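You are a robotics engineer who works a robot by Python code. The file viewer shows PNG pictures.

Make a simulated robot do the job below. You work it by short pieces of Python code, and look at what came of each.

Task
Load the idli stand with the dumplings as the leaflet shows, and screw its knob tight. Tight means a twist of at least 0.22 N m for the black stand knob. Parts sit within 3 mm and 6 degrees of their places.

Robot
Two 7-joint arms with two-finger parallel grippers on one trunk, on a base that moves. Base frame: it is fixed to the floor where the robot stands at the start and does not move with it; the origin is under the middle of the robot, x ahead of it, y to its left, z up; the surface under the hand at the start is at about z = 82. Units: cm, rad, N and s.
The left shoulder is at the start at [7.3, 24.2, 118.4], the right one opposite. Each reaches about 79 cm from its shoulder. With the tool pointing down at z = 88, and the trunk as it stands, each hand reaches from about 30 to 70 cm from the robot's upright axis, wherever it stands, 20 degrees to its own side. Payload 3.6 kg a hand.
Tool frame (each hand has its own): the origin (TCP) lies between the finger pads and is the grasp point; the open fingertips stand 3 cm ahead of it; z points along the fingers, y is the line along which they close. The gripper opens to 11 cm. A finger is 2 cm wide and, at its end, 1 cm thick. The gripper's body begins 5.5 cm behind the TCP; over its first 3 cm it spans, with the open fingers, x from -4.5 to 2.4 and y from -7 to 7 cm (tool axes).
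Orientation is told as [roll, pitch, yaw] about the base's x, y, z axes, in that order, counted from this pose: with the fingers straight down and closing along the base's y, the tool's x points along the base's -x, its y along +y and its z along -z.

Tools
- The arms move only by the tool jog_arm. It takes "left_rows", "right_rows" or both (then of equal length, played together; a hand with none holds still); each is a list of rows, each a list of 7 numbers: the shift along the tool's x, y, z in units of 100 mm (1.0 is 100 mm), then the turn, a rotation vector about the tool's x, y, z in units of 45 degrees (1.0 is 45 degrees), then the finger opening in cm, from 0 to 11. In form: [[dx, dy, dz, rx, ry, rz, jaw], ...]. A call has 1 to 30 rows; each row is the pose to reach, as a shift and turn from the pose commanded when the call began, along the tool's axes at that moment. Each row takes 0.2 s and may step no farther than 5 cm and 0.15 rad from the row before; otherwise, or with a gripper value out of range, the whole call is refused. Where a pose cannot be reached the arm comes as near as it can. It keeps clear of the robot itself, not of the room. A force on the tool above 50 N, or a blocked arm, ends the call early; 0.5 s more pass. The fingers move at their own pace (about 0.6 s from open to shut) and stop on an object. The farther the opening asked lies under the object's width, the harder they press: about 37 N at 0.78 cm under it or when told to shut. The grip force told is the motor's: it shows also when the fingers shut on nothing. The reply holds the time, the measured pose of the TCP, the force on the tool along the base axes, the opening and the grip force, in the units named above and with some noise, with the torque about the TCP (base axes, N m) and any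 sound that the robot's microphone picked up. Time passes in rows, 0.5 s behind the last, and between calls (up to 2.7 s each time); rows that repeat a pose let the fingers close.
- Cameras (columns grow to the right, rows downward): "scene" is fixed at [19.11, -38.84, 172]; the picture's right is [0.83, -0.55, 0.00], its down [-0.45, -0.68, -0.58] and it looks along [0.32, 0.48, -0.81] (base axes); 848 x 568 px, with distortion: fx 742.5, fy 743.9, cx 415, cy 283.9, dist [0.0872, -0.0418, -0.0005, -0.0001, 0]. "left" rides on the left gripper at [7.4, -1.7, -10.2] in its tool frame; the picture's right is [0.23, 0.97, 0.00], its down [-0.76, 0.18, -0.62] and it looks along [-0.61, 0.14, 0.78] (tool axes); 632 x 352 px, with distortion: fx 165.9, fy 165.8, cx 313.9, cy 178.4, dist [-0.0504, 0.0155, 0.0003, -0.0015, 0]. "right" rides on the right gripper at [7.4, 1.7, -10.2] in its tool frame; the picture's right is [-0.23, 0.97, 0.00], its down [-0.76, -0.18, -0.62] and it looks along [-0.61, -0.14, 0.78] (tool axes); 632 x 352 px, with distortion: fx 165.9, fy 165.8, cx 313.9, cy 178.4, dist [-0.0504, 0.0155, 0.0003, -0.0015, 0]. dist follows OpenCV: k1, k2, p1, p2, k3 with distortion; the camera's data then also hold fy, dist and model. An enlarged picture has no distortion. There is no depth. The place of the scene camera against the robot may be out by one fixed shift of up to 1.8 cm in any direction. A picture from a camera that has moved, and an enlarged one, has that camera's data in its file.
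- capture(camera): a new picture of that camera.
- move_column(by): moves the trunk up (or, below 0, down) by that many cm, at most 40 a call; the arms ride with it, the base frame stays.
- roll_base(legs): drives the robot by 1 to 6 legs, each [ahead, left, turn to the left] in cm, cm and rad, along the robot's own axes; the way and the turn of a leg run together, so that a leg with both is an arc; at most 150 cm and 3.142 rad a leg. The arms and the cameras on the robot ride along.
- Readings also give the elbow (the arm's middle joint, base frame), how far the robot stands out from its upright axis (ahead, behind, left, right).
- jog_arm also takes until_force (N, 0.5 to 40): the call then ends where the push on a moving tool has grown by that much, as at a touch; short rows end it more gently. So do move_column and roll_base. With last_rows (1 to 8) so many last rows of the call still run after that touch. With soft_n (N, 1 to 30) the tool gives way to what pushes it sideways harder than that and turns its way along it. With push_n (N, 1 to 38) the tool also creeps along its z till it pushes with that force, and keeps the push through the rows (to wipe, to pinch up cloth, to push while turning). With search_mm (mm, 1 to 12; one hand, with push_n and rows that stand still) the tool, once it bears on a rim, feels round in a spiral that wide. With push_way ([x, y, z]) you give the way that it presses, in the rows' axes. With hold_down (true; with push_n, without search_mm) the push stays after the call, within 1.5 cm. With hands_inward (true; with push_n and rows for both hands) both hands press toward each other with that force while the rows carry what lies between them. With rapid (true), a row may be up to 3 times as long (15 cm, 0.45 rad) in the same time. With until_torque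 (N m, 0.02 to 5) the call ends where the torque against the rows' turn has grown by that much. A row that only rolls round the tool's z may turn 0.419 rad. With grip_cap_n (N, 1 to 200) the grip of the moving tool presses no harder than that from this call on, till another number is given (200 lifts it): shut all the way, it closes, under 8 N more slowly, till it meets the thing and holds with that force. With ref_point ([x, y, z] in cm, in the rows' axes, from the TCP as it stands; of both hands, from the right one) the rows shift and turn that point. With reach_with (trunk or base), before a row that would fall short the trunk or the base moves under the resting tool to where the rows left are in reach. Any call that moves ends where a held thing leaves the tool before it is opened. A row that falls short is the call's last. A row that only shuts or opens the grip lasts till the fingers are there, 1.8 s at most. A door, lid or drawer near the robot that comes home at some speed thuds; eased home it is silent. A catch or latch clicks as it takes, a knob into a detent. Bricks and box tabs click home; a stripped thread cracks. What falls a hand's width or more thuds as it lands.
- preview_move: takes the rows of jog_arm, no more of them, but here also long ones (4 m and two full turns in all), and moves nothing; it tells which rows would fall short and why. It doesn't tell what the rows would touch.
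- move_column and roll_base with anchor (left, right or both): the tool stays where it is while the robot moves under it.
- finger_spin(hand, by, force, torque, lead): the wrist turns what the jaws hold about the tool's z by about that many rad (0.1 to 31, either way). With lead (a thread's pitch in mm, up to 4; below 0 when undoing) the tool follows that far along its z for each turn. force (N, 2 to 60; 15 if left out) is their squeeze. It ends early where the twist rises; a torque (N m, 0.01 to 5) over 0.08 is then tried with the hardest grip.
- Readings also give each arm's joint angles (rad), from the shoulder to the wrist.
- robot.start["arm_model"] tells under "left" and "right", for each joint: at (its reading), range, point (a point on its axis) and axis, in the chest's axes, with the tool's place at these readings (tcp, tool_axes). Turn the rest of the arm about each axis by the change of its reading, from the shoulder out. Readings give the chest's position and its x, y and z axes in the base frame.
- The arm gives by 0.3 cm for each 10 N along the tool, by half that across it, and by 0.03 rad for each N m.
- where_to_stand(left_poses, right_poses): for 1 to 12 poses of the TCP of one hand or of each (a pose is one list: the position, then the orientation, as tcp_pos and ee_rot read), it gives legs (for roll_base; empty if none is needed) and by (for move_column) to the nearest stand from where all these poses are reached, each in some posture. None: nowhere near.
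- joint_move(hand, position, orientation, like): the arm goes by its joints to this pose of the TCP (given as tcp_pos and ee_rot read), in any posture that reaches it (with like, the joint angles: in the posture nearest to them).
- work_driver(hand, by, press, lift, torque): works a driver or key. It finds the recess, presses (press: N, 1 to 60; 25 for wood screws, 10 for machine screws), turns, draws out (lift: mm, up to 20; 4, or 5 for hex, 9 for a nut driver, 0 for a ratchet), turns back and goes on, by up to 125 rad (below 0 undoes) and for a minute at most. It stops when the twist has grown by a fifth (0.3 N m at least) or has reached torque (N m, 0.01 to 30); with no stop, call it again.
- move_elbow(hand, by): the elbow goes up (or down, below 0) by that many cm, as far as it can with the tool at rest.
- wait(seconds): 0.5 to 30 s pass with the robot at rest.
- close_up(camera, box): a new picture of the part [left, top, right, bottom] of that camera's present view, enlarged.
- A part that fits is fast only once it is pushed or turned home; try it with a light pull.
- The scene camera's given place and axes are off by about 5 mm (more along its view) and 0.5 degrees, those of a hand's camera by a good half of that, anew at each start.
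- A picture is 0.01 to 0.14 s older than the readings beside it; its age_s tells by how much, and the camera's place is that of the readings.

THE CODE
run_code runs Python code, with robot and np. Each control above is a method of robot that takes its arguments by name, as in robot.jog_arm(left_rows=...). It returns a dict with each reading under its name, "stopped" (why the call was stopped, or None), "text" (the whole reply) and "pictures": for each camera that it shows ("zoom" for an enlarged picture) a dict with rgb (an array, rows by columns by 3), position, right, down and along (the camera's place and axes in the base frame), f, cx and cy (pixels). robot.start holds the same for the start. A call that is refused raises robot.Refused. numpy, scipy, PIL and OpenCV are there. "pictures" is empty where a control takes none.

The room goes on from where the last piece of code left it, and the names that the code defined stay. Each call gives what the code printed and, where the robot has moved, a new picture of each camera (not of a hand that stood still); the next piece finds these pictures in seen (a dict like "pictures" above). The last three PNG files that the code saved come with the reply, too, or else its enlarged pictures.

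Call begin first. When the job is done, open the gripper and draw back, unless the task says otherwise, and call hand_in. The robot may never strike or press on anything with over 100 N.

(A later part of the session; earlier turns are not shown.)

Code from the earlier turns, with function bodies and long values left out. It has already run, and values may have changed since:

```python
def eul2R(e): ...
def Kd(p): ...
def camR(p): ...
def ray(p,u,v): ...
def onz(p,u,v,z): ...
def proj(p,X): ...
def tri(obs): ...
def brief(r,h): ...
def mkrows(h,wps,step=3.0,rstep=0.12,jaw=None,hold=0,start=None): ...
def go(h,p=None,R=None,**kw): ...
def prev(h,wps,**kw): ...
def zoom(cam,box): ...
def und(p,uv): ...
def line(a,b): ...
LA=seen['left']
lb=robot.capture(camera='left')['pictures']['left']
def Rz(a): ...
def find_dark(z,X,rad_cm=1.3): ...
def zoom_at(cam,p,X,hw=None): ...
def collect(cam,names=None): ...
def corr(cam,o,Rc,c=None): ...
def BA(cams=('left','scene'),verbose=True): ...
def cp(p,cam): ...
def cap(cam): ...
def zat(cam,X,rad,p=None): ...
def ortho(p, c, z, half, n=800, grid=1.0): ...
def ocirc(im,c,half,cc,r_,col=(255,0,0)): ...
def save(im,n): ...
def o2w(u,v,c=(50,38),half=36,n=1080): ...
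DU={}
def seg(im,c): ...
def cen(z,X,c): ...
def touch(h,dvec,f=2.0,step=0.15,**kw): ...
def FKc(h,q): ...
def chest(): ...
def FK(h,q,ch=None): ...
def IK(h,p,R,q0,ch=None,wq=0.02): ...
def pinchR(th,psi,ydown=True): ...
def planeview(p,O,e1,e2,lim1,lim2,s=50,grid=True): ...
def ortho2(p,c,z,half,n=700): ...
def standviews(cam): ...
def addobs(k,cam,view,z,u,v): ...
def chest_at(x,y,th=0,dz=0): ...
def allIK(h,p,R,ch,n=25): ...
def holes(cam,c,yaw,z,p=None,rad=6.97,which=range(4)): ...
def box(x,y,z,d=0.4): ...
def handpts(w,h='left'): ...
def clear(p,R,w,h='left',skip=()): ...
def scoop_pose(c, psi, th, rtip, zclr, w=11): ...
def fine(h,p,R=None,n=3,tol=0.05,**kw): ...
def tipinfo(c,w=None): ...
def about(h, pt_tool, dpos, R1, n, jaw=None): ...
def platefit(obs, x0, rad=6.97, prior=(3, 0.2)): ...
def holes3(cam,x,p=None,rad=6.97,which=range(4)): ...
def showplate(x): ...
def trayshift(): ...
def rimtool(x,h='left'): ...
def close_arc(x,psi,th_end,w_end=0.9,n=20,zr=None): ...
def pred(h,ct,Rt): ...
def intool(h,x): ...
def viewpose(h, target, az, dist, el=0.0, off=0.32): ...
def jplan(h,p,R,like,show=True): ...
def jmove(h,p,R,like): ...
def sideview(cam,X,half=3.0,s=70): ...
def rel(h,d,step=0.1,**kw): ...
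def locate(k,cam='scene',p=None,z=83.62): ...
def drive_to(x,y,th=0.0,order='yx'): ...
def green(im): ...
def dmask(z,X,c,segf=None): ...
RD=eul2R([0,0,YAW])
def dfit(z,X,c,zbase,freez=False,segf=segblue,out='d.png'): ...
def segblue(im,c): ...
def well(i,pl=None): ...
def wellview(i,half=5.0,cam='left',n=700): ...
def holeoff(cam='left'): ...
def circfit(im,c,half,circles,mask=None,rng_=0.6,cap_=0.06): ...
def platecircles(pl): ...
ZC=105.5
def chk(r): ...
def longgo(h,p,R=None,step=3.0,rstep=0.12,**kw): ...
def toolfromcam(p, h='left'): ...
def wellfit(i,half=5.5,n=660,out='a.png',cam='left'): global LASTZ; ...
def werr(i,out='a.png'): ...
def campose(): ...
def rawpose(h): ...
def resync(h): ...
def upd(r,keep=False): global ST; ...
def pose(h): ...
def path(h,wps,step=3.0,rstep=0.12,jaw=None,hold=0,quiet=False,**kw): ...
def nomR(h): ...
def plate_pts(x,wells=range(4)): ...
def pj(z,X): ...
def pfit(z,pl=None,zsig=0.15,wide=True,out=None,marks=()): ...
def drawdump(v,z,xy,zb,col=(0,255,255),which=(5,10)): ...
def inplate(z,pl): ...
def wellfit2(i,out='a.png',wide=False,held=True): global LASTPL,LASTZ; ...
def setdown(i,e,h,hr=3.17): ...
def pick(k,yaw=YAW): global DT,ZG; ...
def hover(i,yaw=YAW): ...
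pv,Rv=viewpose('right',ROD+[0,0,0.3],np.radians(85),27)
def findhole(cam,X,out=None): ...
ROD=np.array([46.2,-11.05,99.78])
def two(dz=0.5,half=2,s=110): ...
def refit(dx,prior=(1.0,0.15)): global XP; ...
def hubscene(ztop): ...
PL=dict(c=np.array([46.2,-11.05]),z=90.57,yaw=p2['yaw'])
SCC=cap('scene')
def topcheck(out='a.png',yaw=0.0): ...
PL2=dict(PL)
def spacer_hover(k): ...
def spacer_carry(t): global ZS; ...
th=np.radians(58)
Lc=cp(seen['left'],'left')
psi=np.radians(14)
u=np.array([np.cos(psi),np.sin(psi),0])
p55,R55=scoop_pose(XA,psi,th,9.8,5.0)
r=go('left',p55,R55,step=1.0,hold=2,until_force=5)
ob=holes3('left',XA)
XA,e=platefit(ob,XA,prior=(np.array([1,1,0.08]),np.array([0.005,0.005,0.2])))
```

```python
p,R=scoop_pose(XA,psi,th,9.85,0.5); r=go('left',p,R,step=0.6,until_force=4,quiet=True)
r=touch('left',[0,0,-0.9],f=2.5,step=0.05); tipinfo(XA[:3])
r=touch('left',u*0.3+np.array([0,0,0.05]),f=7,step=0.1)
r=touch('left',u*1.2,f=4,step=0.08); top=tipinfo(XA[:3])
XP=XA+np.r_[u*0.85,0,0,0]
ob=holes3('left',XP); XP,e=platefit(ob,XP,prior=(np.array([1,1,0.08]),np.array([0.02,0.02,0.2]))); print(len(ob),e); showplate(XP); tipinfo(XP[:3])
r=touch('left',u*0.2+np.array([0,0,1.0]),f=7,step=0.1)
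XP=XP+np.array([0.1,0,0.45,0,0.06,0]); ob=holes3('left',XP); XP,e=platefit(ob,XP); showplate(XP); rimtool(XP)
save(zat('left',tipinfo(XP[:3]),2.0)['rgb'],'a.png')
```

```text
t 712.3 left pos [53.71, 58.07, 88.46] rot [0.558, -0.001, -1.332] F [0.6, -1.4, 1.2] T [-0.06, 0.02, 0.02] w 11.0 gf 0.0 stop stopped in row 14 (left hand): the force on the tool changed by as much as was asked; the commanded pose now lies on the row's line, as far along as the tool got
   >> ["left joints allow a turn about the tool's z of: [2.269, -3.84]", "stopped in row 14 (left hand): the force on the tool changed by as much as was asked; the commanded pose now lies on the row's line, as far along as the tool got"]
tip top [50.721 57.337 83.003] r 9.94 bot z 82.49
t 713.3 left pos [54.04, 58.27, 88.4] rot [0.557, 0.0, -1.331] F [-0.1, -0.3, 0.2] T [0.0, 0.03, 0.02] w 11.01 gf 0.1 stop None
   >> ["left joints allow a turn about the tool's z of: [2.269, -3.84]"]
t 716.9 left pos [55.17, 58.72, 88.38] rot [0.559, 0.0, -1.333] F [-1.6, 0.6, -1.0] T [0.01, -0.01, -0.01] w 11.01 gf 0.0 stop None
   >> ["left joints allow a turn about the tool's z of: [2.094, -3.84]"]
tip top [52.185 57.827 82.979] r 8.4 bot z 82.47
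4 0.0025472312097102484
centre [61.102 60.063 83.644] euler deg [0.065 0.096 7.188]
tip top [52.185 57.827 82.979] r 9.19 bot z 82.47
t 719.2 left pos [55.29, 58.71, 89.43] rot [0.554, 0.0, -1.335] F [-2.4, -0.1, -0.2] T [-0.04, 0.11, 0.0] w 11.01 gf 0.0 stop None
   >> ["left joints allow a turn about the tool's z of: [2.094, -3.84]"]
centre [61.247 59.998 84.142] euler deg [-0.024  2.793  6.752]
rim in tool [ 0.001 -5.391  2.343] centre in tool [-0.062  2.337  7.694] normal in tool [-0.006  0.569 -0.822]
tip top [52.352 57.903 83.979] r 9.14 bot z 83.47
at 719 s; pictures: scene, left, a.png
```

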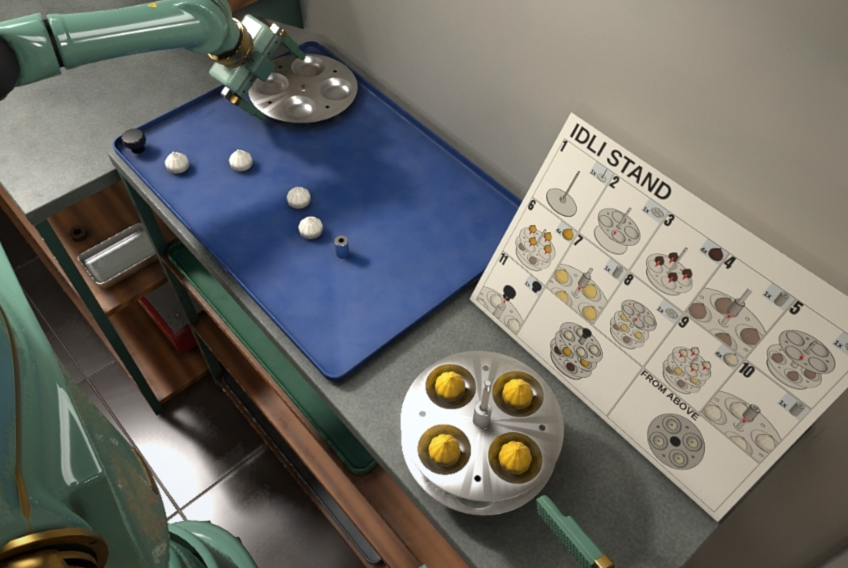

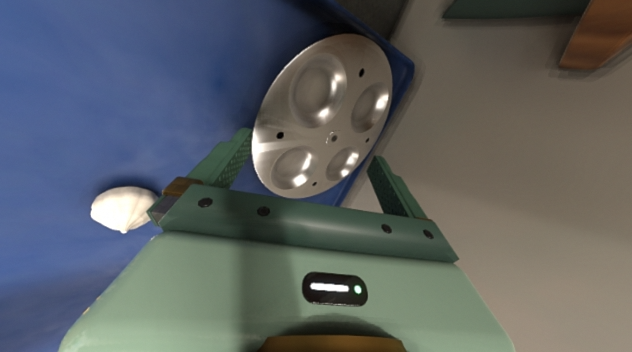

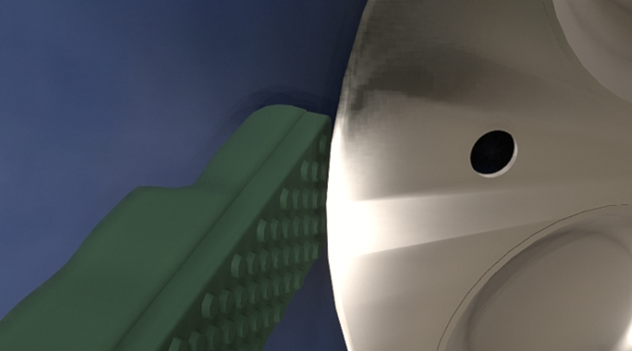

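```python
R1=pinchR(np.radians(22),psi,False)
w_=about('left',np.array([0,-5.5,2.65]),u*0.4+np.array([0,0,2.4]),R1,24)
print([clear(a,b,11) for a,b,c in w_[::6]+w_[-1:]])
chk(path('left',w_,until_force=8))
XP=XP+np.array([0.2,0.05,0.8,0.0,0.175,0]); ob=holes3('left',XP); XP,e=platefit(ob,XP); print(len(ob),e); showplate(XP); q=rimtool(XP)
assert len(ob)>=3 and 9<np.degrees(XP[4])<16 and q[2]<2.75
chk(touch('left',u*1.85+np.array([0,0,-0.25]),f=5,step=0.1))
XP=XP+np.array([0.1,0.05,0.15,0.0,0.03,0]); ob=holes3('left',XP); XP,e=platefit(ob,XP); print(len(ob),e); showplate(XP); q=rimtool(XP)
p,R=pose('left'); save(zat('left',p+R@[0,-5.5,2],3.0)['rgb'],'a.png')
```

```text
[({}, 83.54), ({}, 84.05), ({}, 84.58), ({}, 85.14), ({}, 85.62)]
t 724.4 left pos [52.1, 57.82, 92.89] rot [1.191, -0.002, -1.328] F [-0.2, -0.2, -0.3] T [-0.02, 0.06, 0.02] w 11.01 gf 0.0 stop None
   >> ["left joints allow a turn about the tool's z of: [3.491, -6.283]"]
3 2.0086371889151666e-05
centre [61.47  60.06  85.077] euler deg [ 0.076 12.117  6.531]
rim in tool [-0.056 -5.208  2.499] centre in tool [-0.101 -3.589 11.759] normal in tool [-0.029  0.985 -0.172]
t 728.5 left pos [53.91, 58.28, 92.52] rot [1.189, -0.001, -1.328] F [-0.3, -0.1, 0.0] T [-0.01, -0.01, 0.01] w 11.01 gf 0.1 stop None
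   >> ["left joints allow a turn about the tool's z of: [3.491, -6.283]"]
2 1.5541925677758054e-05
centre [61.564 60.122 85.093] euler deg [-0.366 14.135  6.51 ]
rim in tool [-0.024 -5.271  0.737] centre in tool [-0.06  -3.986 10.049] normal in tool [-0.026  0.99  -0.137]
at 729 s; pictures: scene, left, a.png
```

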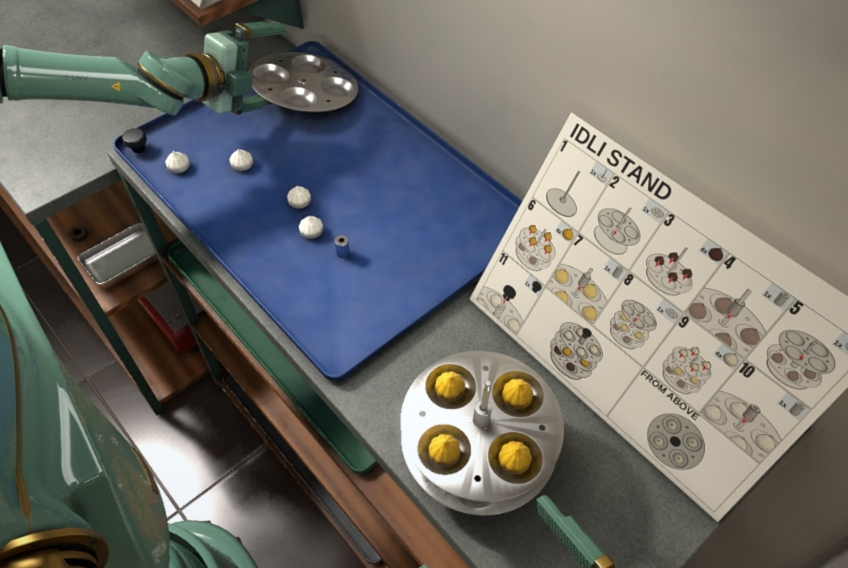

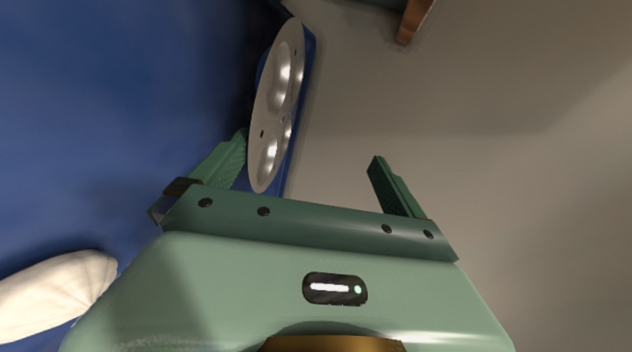

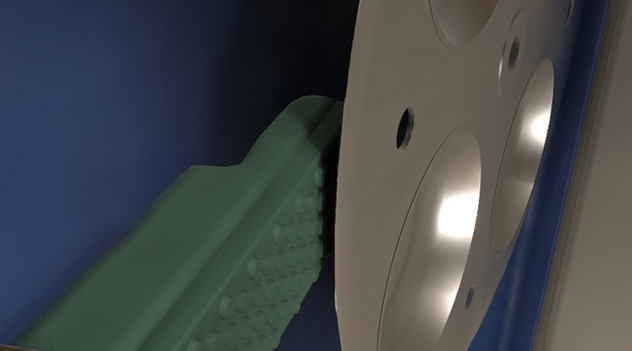

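```python
w_=close_arc(XP,psi,np.radians(25))
chk(path('left',w_,until_force=7,grip_cap_n=200))
r=go('left',None,None,jaw=0,hold=3,grip_cap_n=200)
r=chk(rel('left',np.array([0,0,2.5])-u*0.8,step=0.3,until_force=8))
assert r['left_grip_force']>30 and r['left_grip_width']>0.2
p,R=pose('left')
wp=[(p+[-0.5,-7,3],None),([51,36,103],pinchR(0,0.19,False))]
w=prev('left',wp); assert 'every row' in w['text']
chk(path('left',wp,step=1.2,rstep=0.05))
p,R=pose('left'); c=p+R@[0,0,9.8]
zz=zat('scene',c,9); plh,sc,v=pfit(zz,dict(c=c[:2],z=p[2]+0.15,yaw=0.19+np.radians(-7.5)),zsig=0.03); print(plh,np.degrees(plh['yaw']),sc); save(v,'a.png')
CT=R.T@(np.r_[plh['c'],plh['z']]-p); DEL=plh['yaw']-np.arctan2(R[1,2],R[0,2]); print(CT,np.degrees(DEL))
zz=zat('scene',np.r_[PL['c'],90.5],9); p2,sc,v=pfit(zz,PL2,zsig=0.03); print(p2,np.degrees(p2['yaw']),sc)
for i in range(4): drawdump(v,zz,well(i,p2),p2['z']-1.2)
save(v,'b.png')
```

```text
rim in tool [-0.024 -5.271  0.737] centre in tool [-0.06  -3.986 10.049] normal in tool [-0.026  0.99  -0.137]
[({}, 85.56), ({}, 86.23), ({}, 86.89), ({}, 87.55), ({}, 88.2), ({}, 88.32)]
t 732.9 left pos [53.24, 58.07, 91.19] rot [1.142, -0.003, -1.324] F [0.1, 0.6, -1.3] T [-0.01, 0.05, -0.01] w 0.88 gf 0.1 stop None
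   >> ["left joints allow a turn about the tool's z of: [3.491, -6.283]"]
t 734.1 left pos [53.2, 58.07, 91.17] rot [1.128, -0.001, -1.323] F [-0.8, -0.6, 0.9] T [-0.03, 0.22, 0.01] w 0.3 gf 37.2 stop None
   >> ["left joints allow a turn about the tool's z of: [3.491, -6.283]"]
t 736.3 left pos [52.58, 57.89, 93.58] rot [1.131, -0.004, -1.322] F [-0.8, 0.9, -1.2] T [-0.05, 0.12, 0.0] w 0.3 gf 37.3 stop None
   >> ["left joints allow a turn about the tool's z of: [3.316, -6.283]"]
every row is in reach
t 740.9 left pos [51.05, 36.11, 102.97] rot [1.568, -0.002, -1.382] F [0.5, 0.4, -1.5] T [-0.01, 0.09, -0.01] w 0.3 gf 37.0 stop None
   >> ["left joints allow a turn about the tool's z of: [4.189, -3.665]"]
{'c': array([61.013, 37.724]), 'z': np.float64(103.14460626521567), 'yaw': np.float64(0.06237121922948734)} 3.573607624934827 348.2002731314183
[-0.235  0.162 10.131] -7.299403056008337
{'c': array([ 46.196, -11.117]), 'z': np.float64(90.64318293078954), 'yaw': np.float64(-0.7182037484973567)} -41.150043619373776 662.1718236036161
at 741 s; pictures: scene, left, a.png, b.png
```

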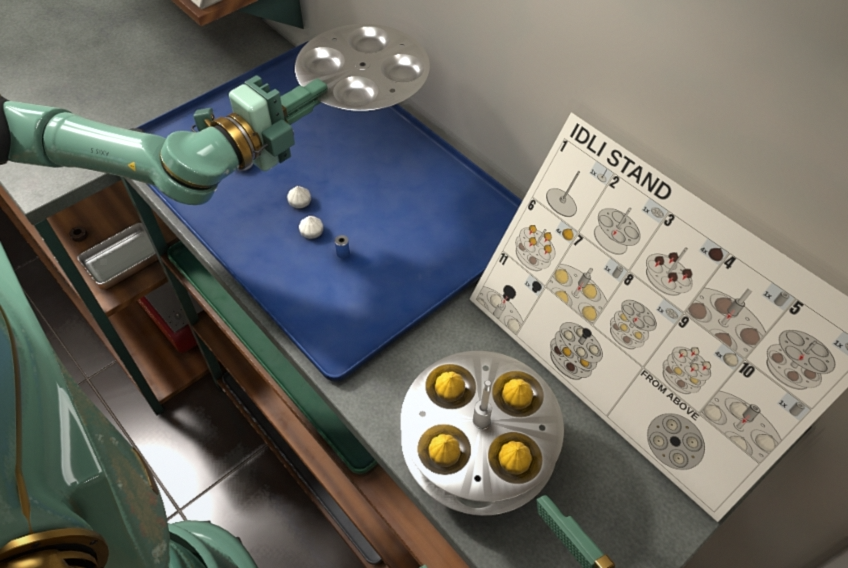

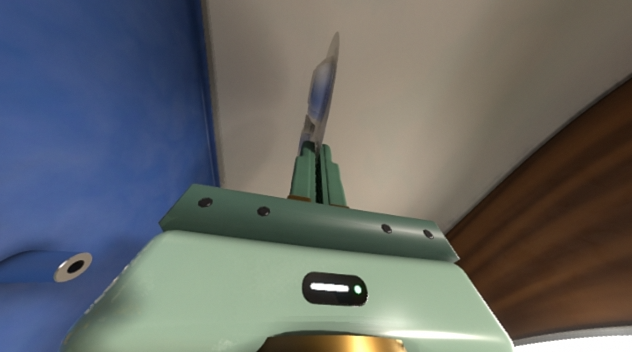

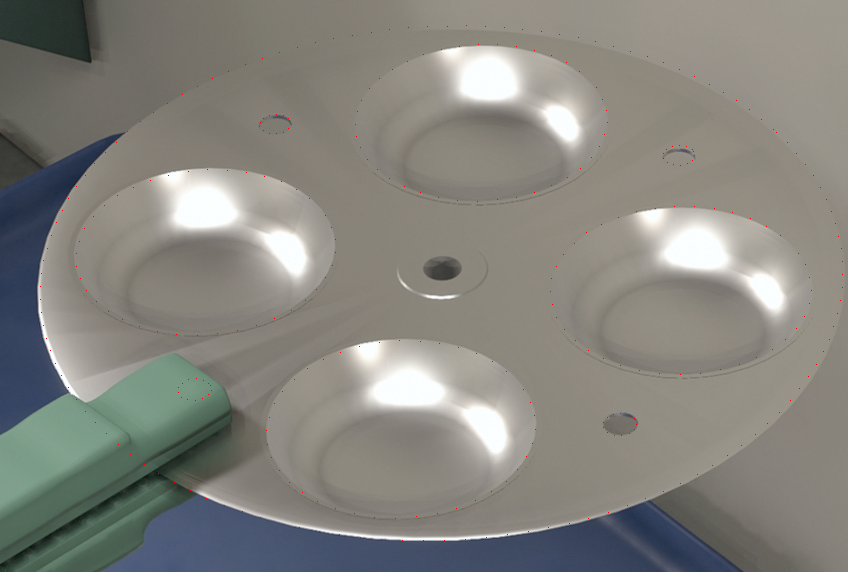

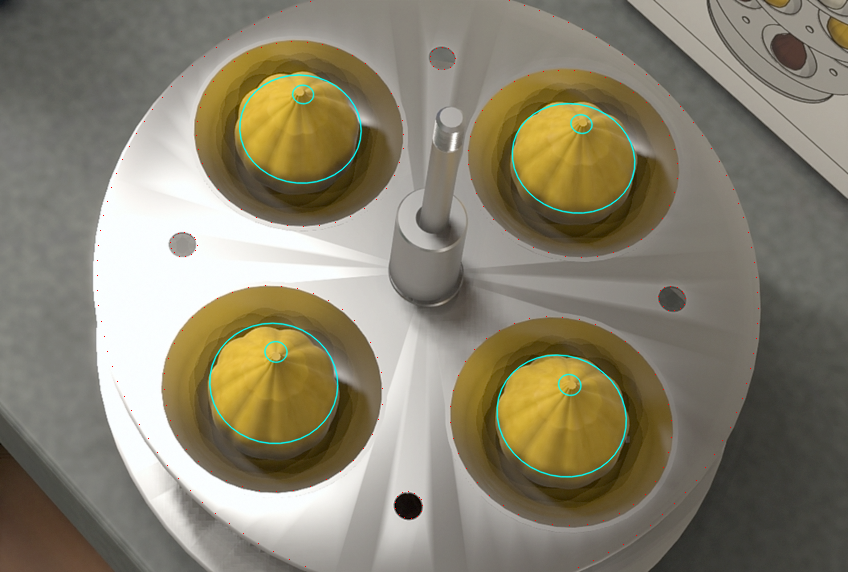

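```python
drive_to(-18,-25,order='xy'); resync('left'); resync('right')
pv2,Rv2=viewpose('right',ROD+[0,0,0.3],np.radians(75),28)
w=prev('right',[(pv2,Rv2)]); assert 'every row' in w['text']
r=go('right',pv2,Rv2,step=2,hold=2)
psp=np.radians(3.9)-DEL; Rpl=pinchR(0,psp,False); tp_=np.r_[ROD[:2],0]-Rpl@np.array([-0.15,0,10.05]); print(np.degrees(psp),tp_)
wp=[(tp_+[0,0,103.3],Rpl)]
w=prev('left',wp+[(tp_+[0,0,95],Rpl),(tp_+[-5,-1,95],Rpl)]); assert 'every row' in w['text']
chk(path('left',wp,step=1.3,rstep=0.05))
r=go('left',tp_+[0,0,101.8],Rpl,step=0.3,hold=2,until_force=4); print(r['left_joint angles'])
two(0.5); d=hubscene(99.78+2.25)
```

```text
base [-17.84, -24.98, -0.015] None [37.25, 5.25, 102.94] [20.09, -58.63, 106.9]
every row is in reach
t 748.8 right pos [43.75, -27.04, 103.54] rot [0.004, -1.234, 1.309] F [0.3, -0.1, -0.3] T [0.03, 0.02, 0.0] w 10.99 gf 0.1 stop None
   >> ["right joints allow a turn about the tool's z of: [2.269, -4.887]"]
11.199403056008336 [ 36.312 -12.855   0.   ]
every row is in reach
t 752.1 left pos [36.35, -13.0, 103.33] rot [1.569, 0.006, -1.373] F [0.9, 0.1, -1.0] T [-0.02, 0.12, -0.02] w 0.3 gf 37.5 stop None
   >> ["left joints allow a turn about the tool's z of: [4.887, -2.618]"]
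t 753.8 left pos [36.31, -12.82, 101.84] rot [1.57, -0.002, -1.375] F [1.1, -0.6, -1.7] T [-0.01, 0.14, -0.01] w 0.3 gf 37.2 stop None
   >> ["left joints allow a turn about the tool's z of: [4.887, -2.618]"]
[0.691, 0.394, -1.007, 2.072, -0.269, -1.724, 0.141]
left picture right = [-0.156 -0.988  0.   ]
right picture right = [ 0.965 -0.262  0.   ]
hub - tip [0.215 0.008]
at 754 s; pictures: scene, right, left, a.png, b.png
```

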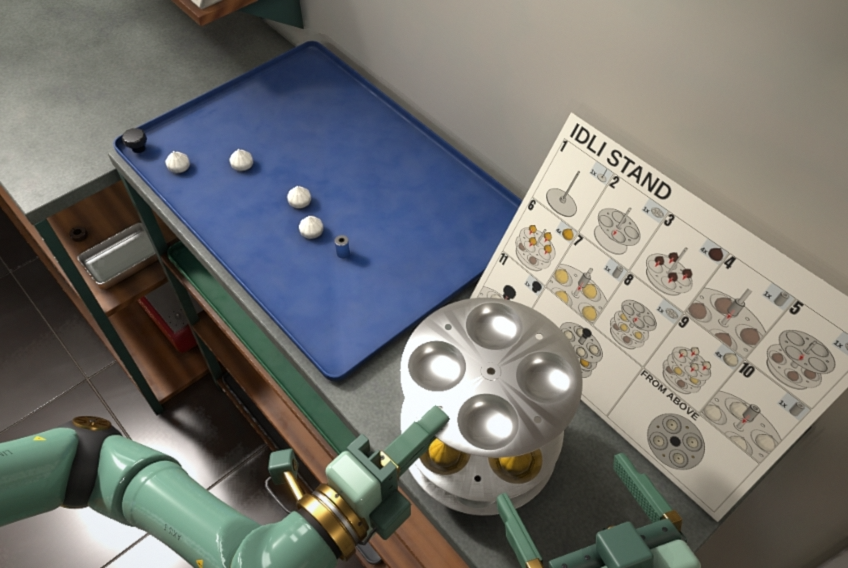

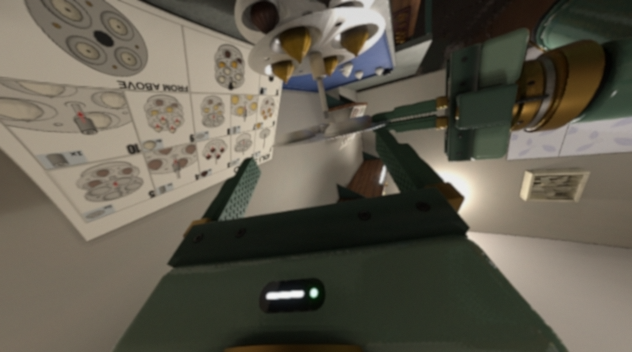

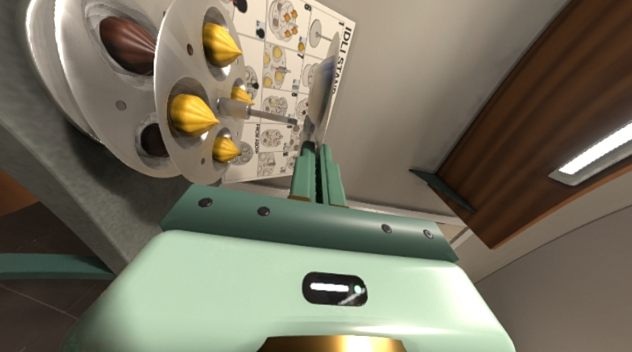

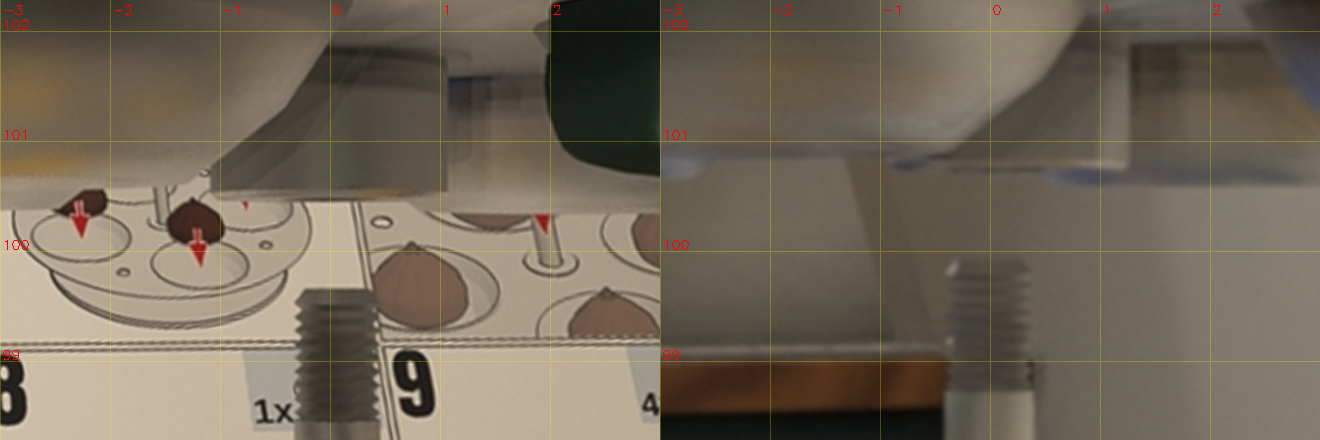

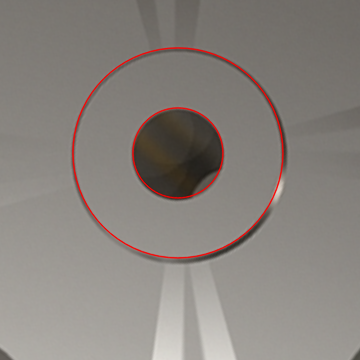

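```python
r=rel('left',[-0.2,-0.04,-0.6],step=0.12,until_force=3.5,hold=1,quiet=True)
two(0.3)
```

```text
left picture right = [-0.159 -0.987  0.   ]
right picture right = [ 0.965 -0.262  0.   ]
at 755 s; pictures: scene, left, a.png
```

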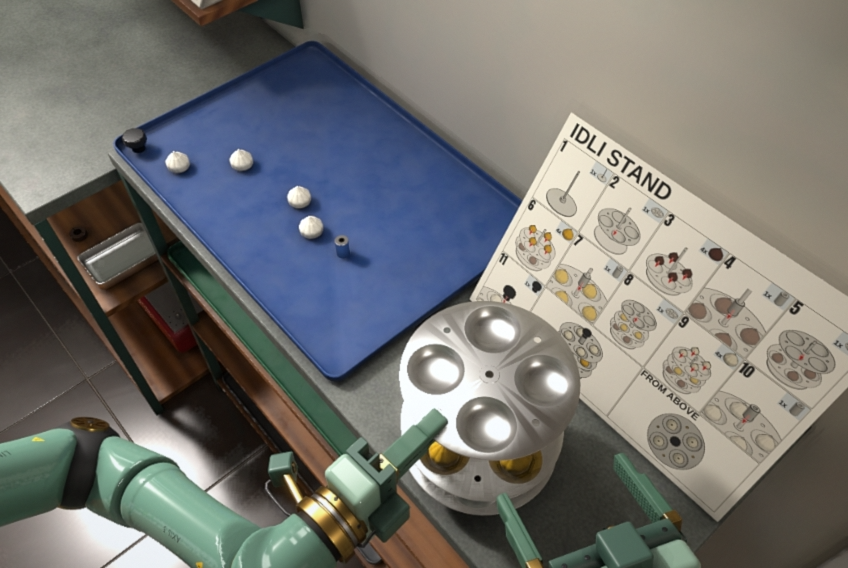

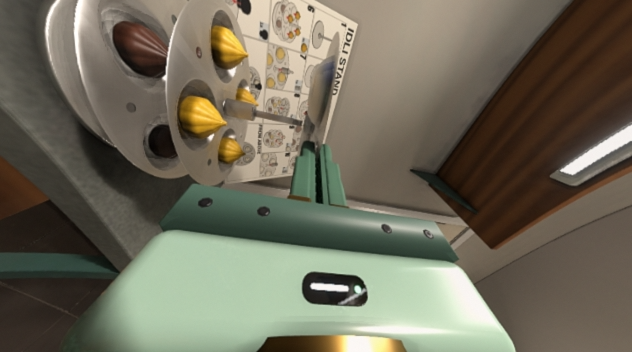

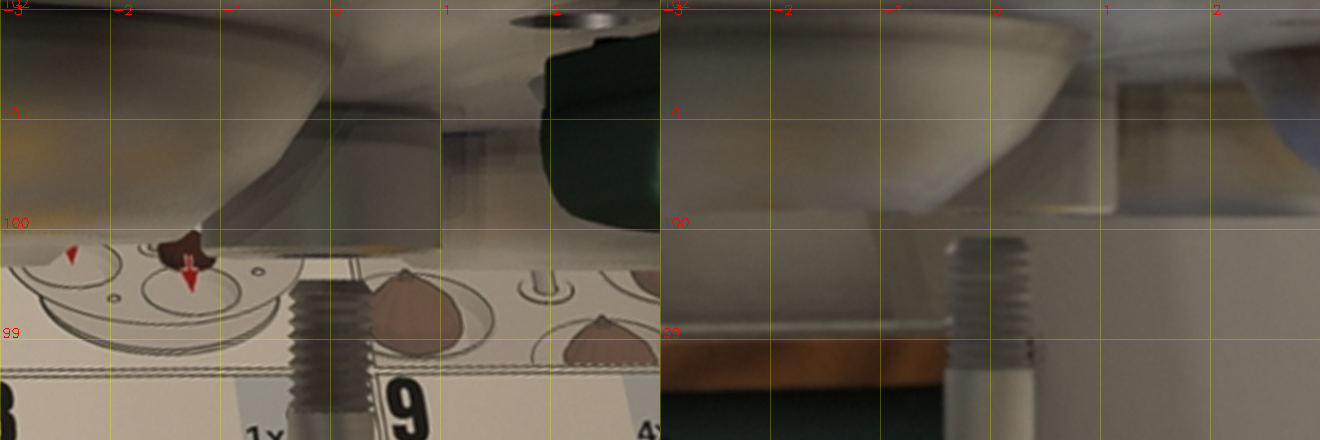

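```python
r=rel('left',[-0.08,-0.07,-0.1],step=0.12,until_force=3.5,hold=1,quiet=True)
r=rel('left',[0,0,-2.2],step=0.08,until_force=4,hold=1)
two(-0.8)
if not r['stopped']:
    r=rel('left',[0,0,95.7-pose('left')[0][2]],step=0.2,until_force=5)
    save(sideview('left',[ROD[0],ROD[1],94],2.5,90),'b.png')
```

```text
t 760.9 left pos [35.97, -12.92, 99.76] rot [1.578, -0.002, -1.372] F [-1.0, 0.0, 0.0] T [0.03, -0.07, 0.02] w 0.3 gf 36.7 stop stopped in row 21 (left hand): the force on the tool changed by as much as was asked; the commanded pose now lies on the row's line, as far along as the tool got
   >> ["left joints allow a turn about the tool's z of: [4.887, -2.793]", "stopped in row 21 (left hand): the force on the tool changed by as much as was asked; the commanded pose now lies on the row's line, as far along as the tool got"]
left picture right = [-0.154 -0.988  0.   ]
right picture right = [ 0.965 -0.263  0.   ]
at 761 s; pictures: scene, left, a.png
```

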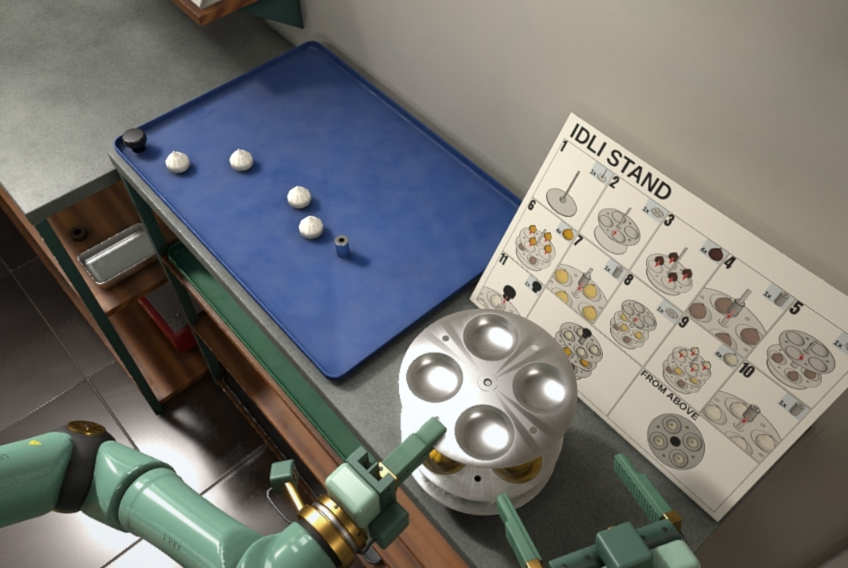

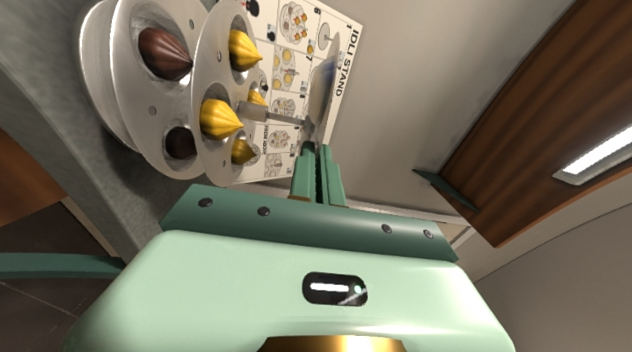

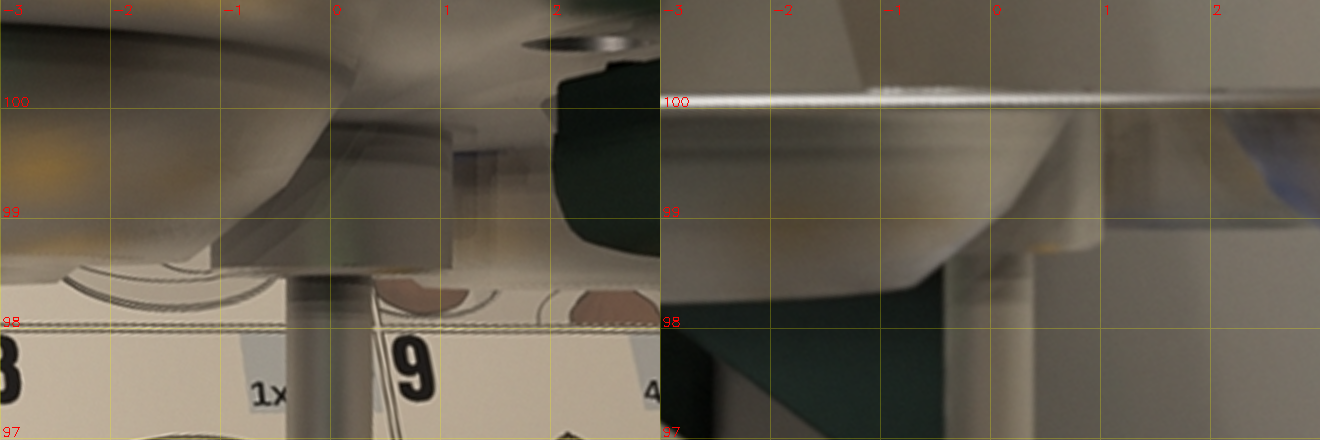

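```python
r=rel('left',[0.06,0.0,0.05],step=0.12,hold=1,quiet=True)
r=rel('left',[0,0,-1.0],step=0.08,until_force=4)
if not r['stopped']:
    r=rel('left',[0,0,95.7-pose('left')[0][2]],step=0.2,until_force=5)
save(sideview('left',[ROD[0],ROD[1],pose('left')[0][2]-1.5],2.5,90),'b.png')
```

```text
t 764.5 left pos [36.09, -12.99, 98.63] rot [1.571, 0.0, -1.372] F [0.5, 2.1, -1.3] T [0.01, 0.11, 0.08] w 0.3 gf 37.0 stop None
   >> ["left joints allow a turn about the tool's z of: [4.887, -2.793]"]
t 768.4 left pos [36.09, -13.04, 95.55] rot [1.571, 0.0, -1.37] F [0.3, 1.4, -0.4] T [0.03, 0.05, 0.14] w 0.3 gf 36.8 stop None
   >> ["left joints allow a turn about the tool's z of: [4.887, -3.142]"]
left picture right = [-0.149 -0.989  0.   ]
at 768 s; pictures: scene, left, b.png
```

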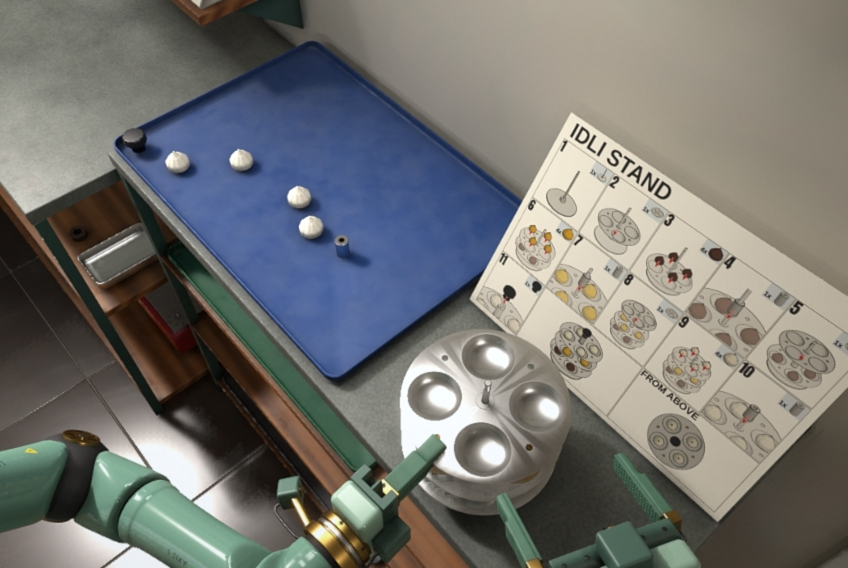

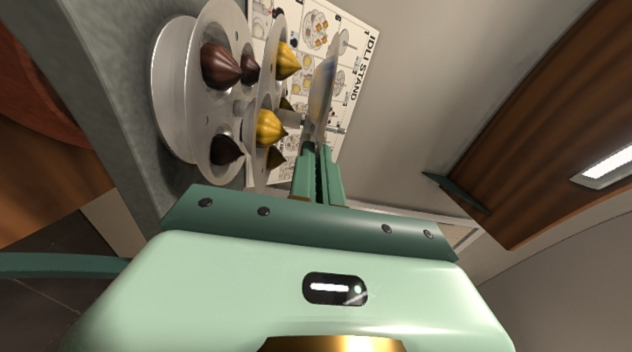

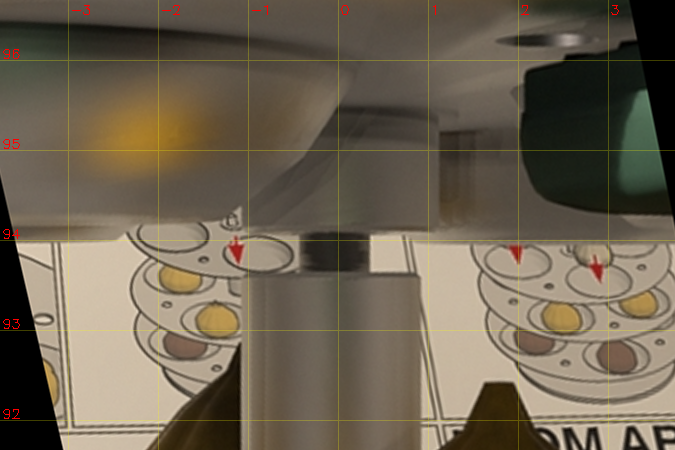

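```python
r=rel('left',[0,0.06,-0.62],step=0.06,until_force=3.5)
save(sideview('left',[ROD[0],ROD[1],93.8],2.5,90),'a.png')
r=go('left',None,None,jaw=1.4,hold=3)
r=rel('left',-Rpl[:,2]*5,step=0.5,until_force=4)
save(sideview('left',[ROD[0],ROD[1],93.8],2.5,90),'b.png')
zz=zat('scene',np.r_[PL['c'],95.1],9); p3,sc,v=pfit(zz,dict(c=PL['c'],z=95.15,yaw=np.radians(4)),zsig=0.03); print(p3,np.degrees(p3['yaw']),sc); save(v,'c.png')
```

```text
t 770.7 left pos [36.15, -12.9, 95.01] rot [1.572, -0.002, -1.375] F [0.2, 0.0, -0.4] T [-0.01, 0.09, -0.01] w 0.3 gf 37.4 stop None
   >> ["left joints allow a turn about the tool's z of: [4.887, -3.316]"]
left picture right = [-0.154 -0.988  0.   ]
t 771.9 left pos [36.18, -12.9, 95.08] rot [1.572, 0.0, -1.375] F [0.0, -0.3, -0.5] T [0.04, -0.04, -0.01] w 1.39 gf 0.0 stop None
   >> ["left joints allow a turn about the tool's z of: [4.887, -3.316]"]
t 774.6 left pos [31.36, -13.9, 95.24] rot [1.572, 0.0, -1.375] F [-0.1, 0.3, 0.4] T [0.0, 0.01, -0.02] w 1.39 gf 0.0 stop None
   >> ["left joints allow a turn about the tool's z of: [4.712, -3.316]"]
left picture right = [-0.088 -0.996  0.   ]
{'c': array([ 46.257, -11.038]), 'z': np.float64(95.22446213087548), 'yaw': np.float64(0.07238988928723586)} 4.1476351355779055 551.1868218259077
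at 775 s; pictures: scene, left, a.png, b.png, c.png
```

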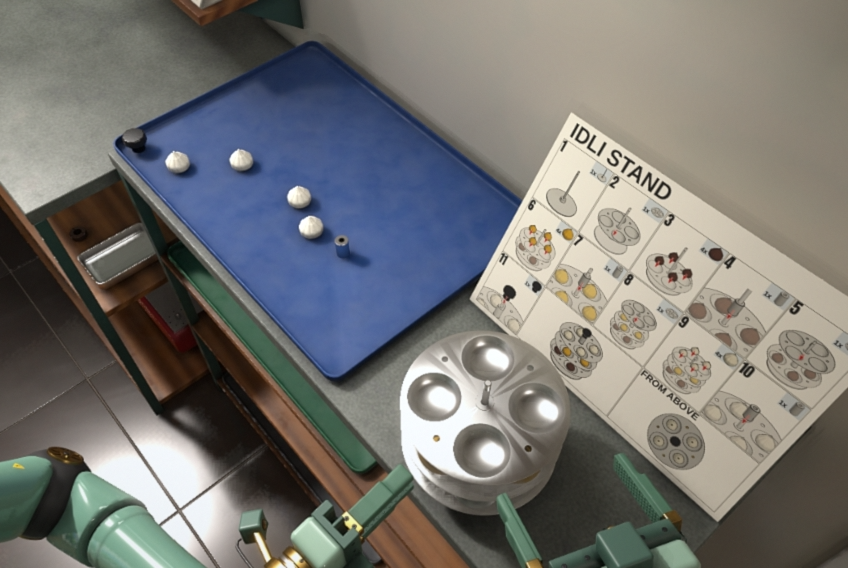

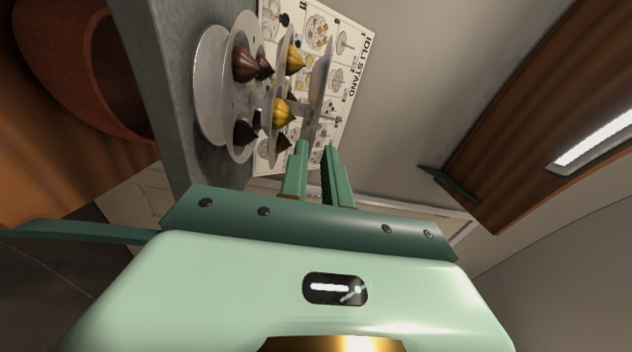

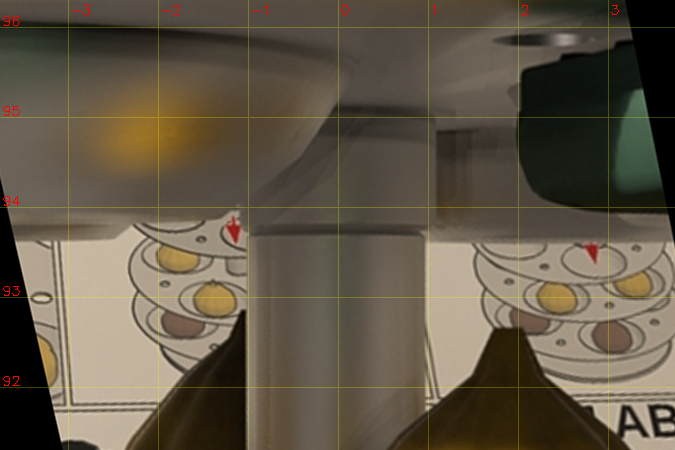

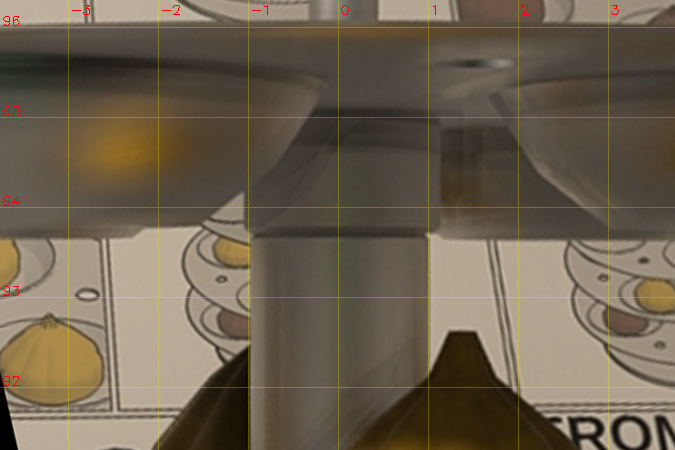

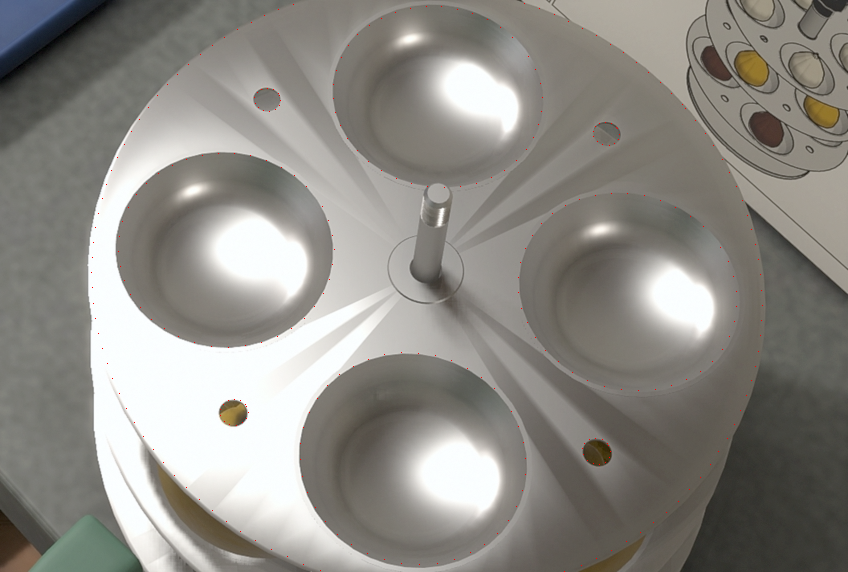

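```python
PL=dict(c=np.array([46.22,-11.05]),z=95.17,yaw=p3['yaw'])
chk(path('right',[([34,-45,108],None),([23,-58,107],Rv)],quiet=True))
wp=[([31,-4,102],None),([27,5,104],eul2R([0,-0.1,0.1]))]
w=prev('left',wp); assert 'every row' in w['text']
chk(path('left',wp,jaw=5.1))
drive_to(0,-8); resync('left'); resync('right')
chk(go('left',[46,5,ZC],RD,quiet=True))
SCC=cap('scene')
for k in DU:
    X=locate(k,p=SCC)
    if X is not None and np.linalg.norm(X-DU[k])<0.5: print(k,X-DU[k]); DU[k]=X
    else: print(k,'hidden')
for k in DU: print(k,clear(np.r_[DU[k][:2],86.48],RD,5.1,skip=(k,)),clear(np.r_[DU[k][:2],86.48],eul2R([0,0,-0.7]),5.1,skip=(k,)))
save(SCC['rgb'],'a.png')
```

```text
every row is in reach
t 783.6 left pos [26.87, 5.09, 104.02] rot [-0.003, -0.098, 0.1] F [0.5, 0.3, -0.2] T [0.03, -0.01, 0.03] w 5.04 gf 0.1 stop None
   >> ["left joints allow a turn about the tool's z of: [5.236, -1.396]"]
base [-0.32, -7.91, -0.004] None [44.61, 22.12, 103.97] [40.62, -40.93, 106.79]
W1 [0.099 0.057 0.   ]
W2 [0.124 0.031 0.   ]
W3 [0.157 0.037 0.   ]
W4 [0.164 0.074 0.   ]
W1 ({'W2': 1.05, 2: 1.59}, 83.48) ({'W2': 1.17}, 83.48)
W2 ({'W1': 1.05}, 83.48) ({'W1': 1.17}, 83.48)
W3 ({}, 83.48) ({}, 83.48)
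W4 ({}, 83.48) ({}, 83.48)
at 789 s; pictures: scene, right, left, a.png
```

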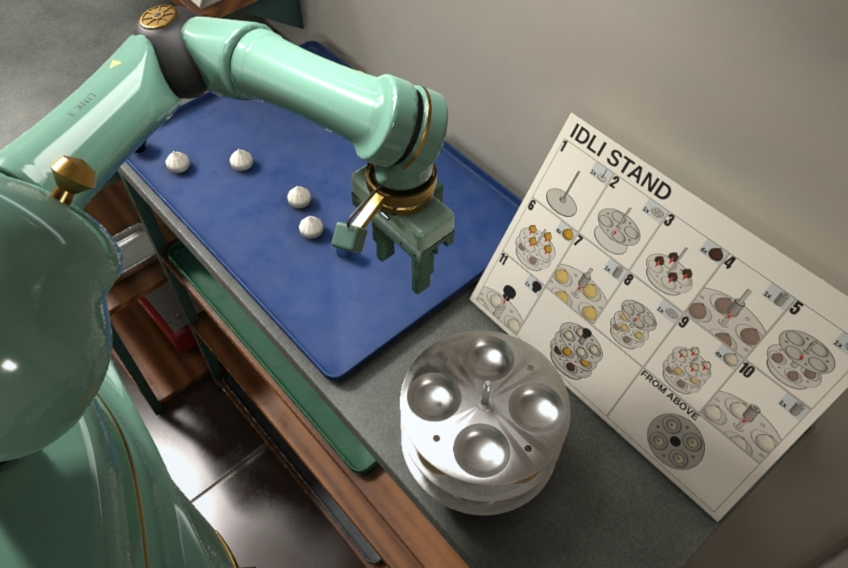

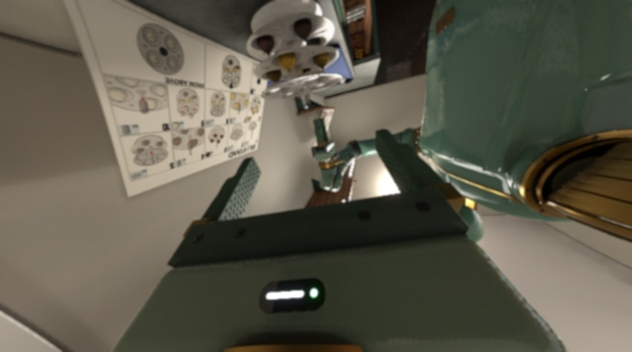

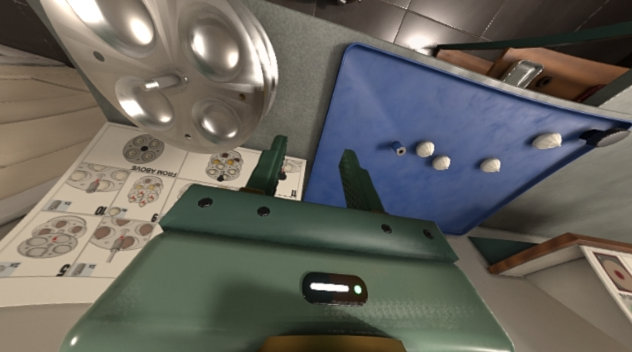

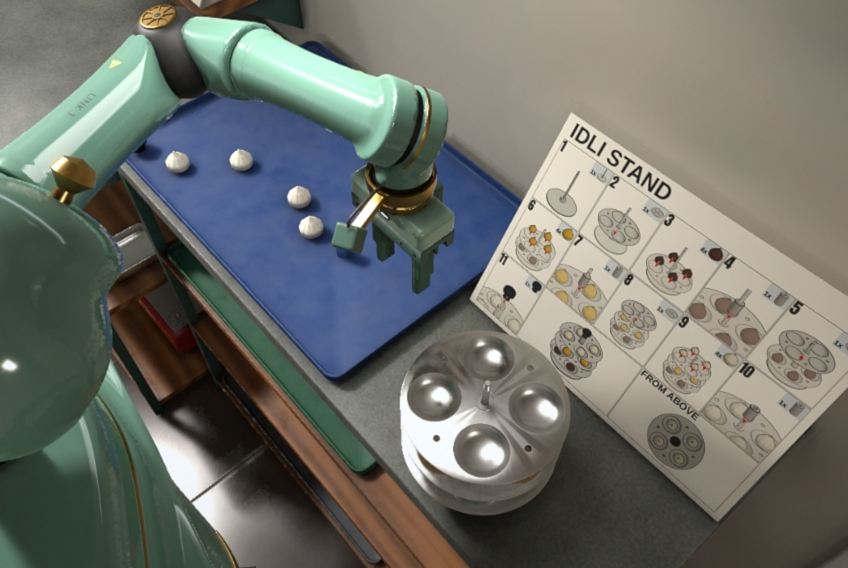

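```python
YP=0.07
pick('W2'); DU.pop('W2'); e,h=hover(1,YP); setdown(1,e,h)
```

```text
dfit [48.015 38.049 82.4    0.003] n 569 rms 0.027
dfit [47.767 37.969 86.46  -0.033] n 492 rms 0.026
in tool [ 0.143 -0.021  0.   ] ZG 4.06 w 3.43 6.3
to go [-0.146 -0.043] tcp over plate 4.0 est 4.3 yaw 4.05 score 268
to go [-0.047  0.042] tcp over plate 3.56 est 3.8 yaw 4.21 score 264
to go [-0.041  0.005] tcp over plate 3.1 est 3.35 yaw 4.21 score 263
to go [-0.041 -0.085] tcp over plate 7.08 est 7.34 yaw 4.17 score 274
at 813 s; pictures: scene, left, a.png, b.png
```

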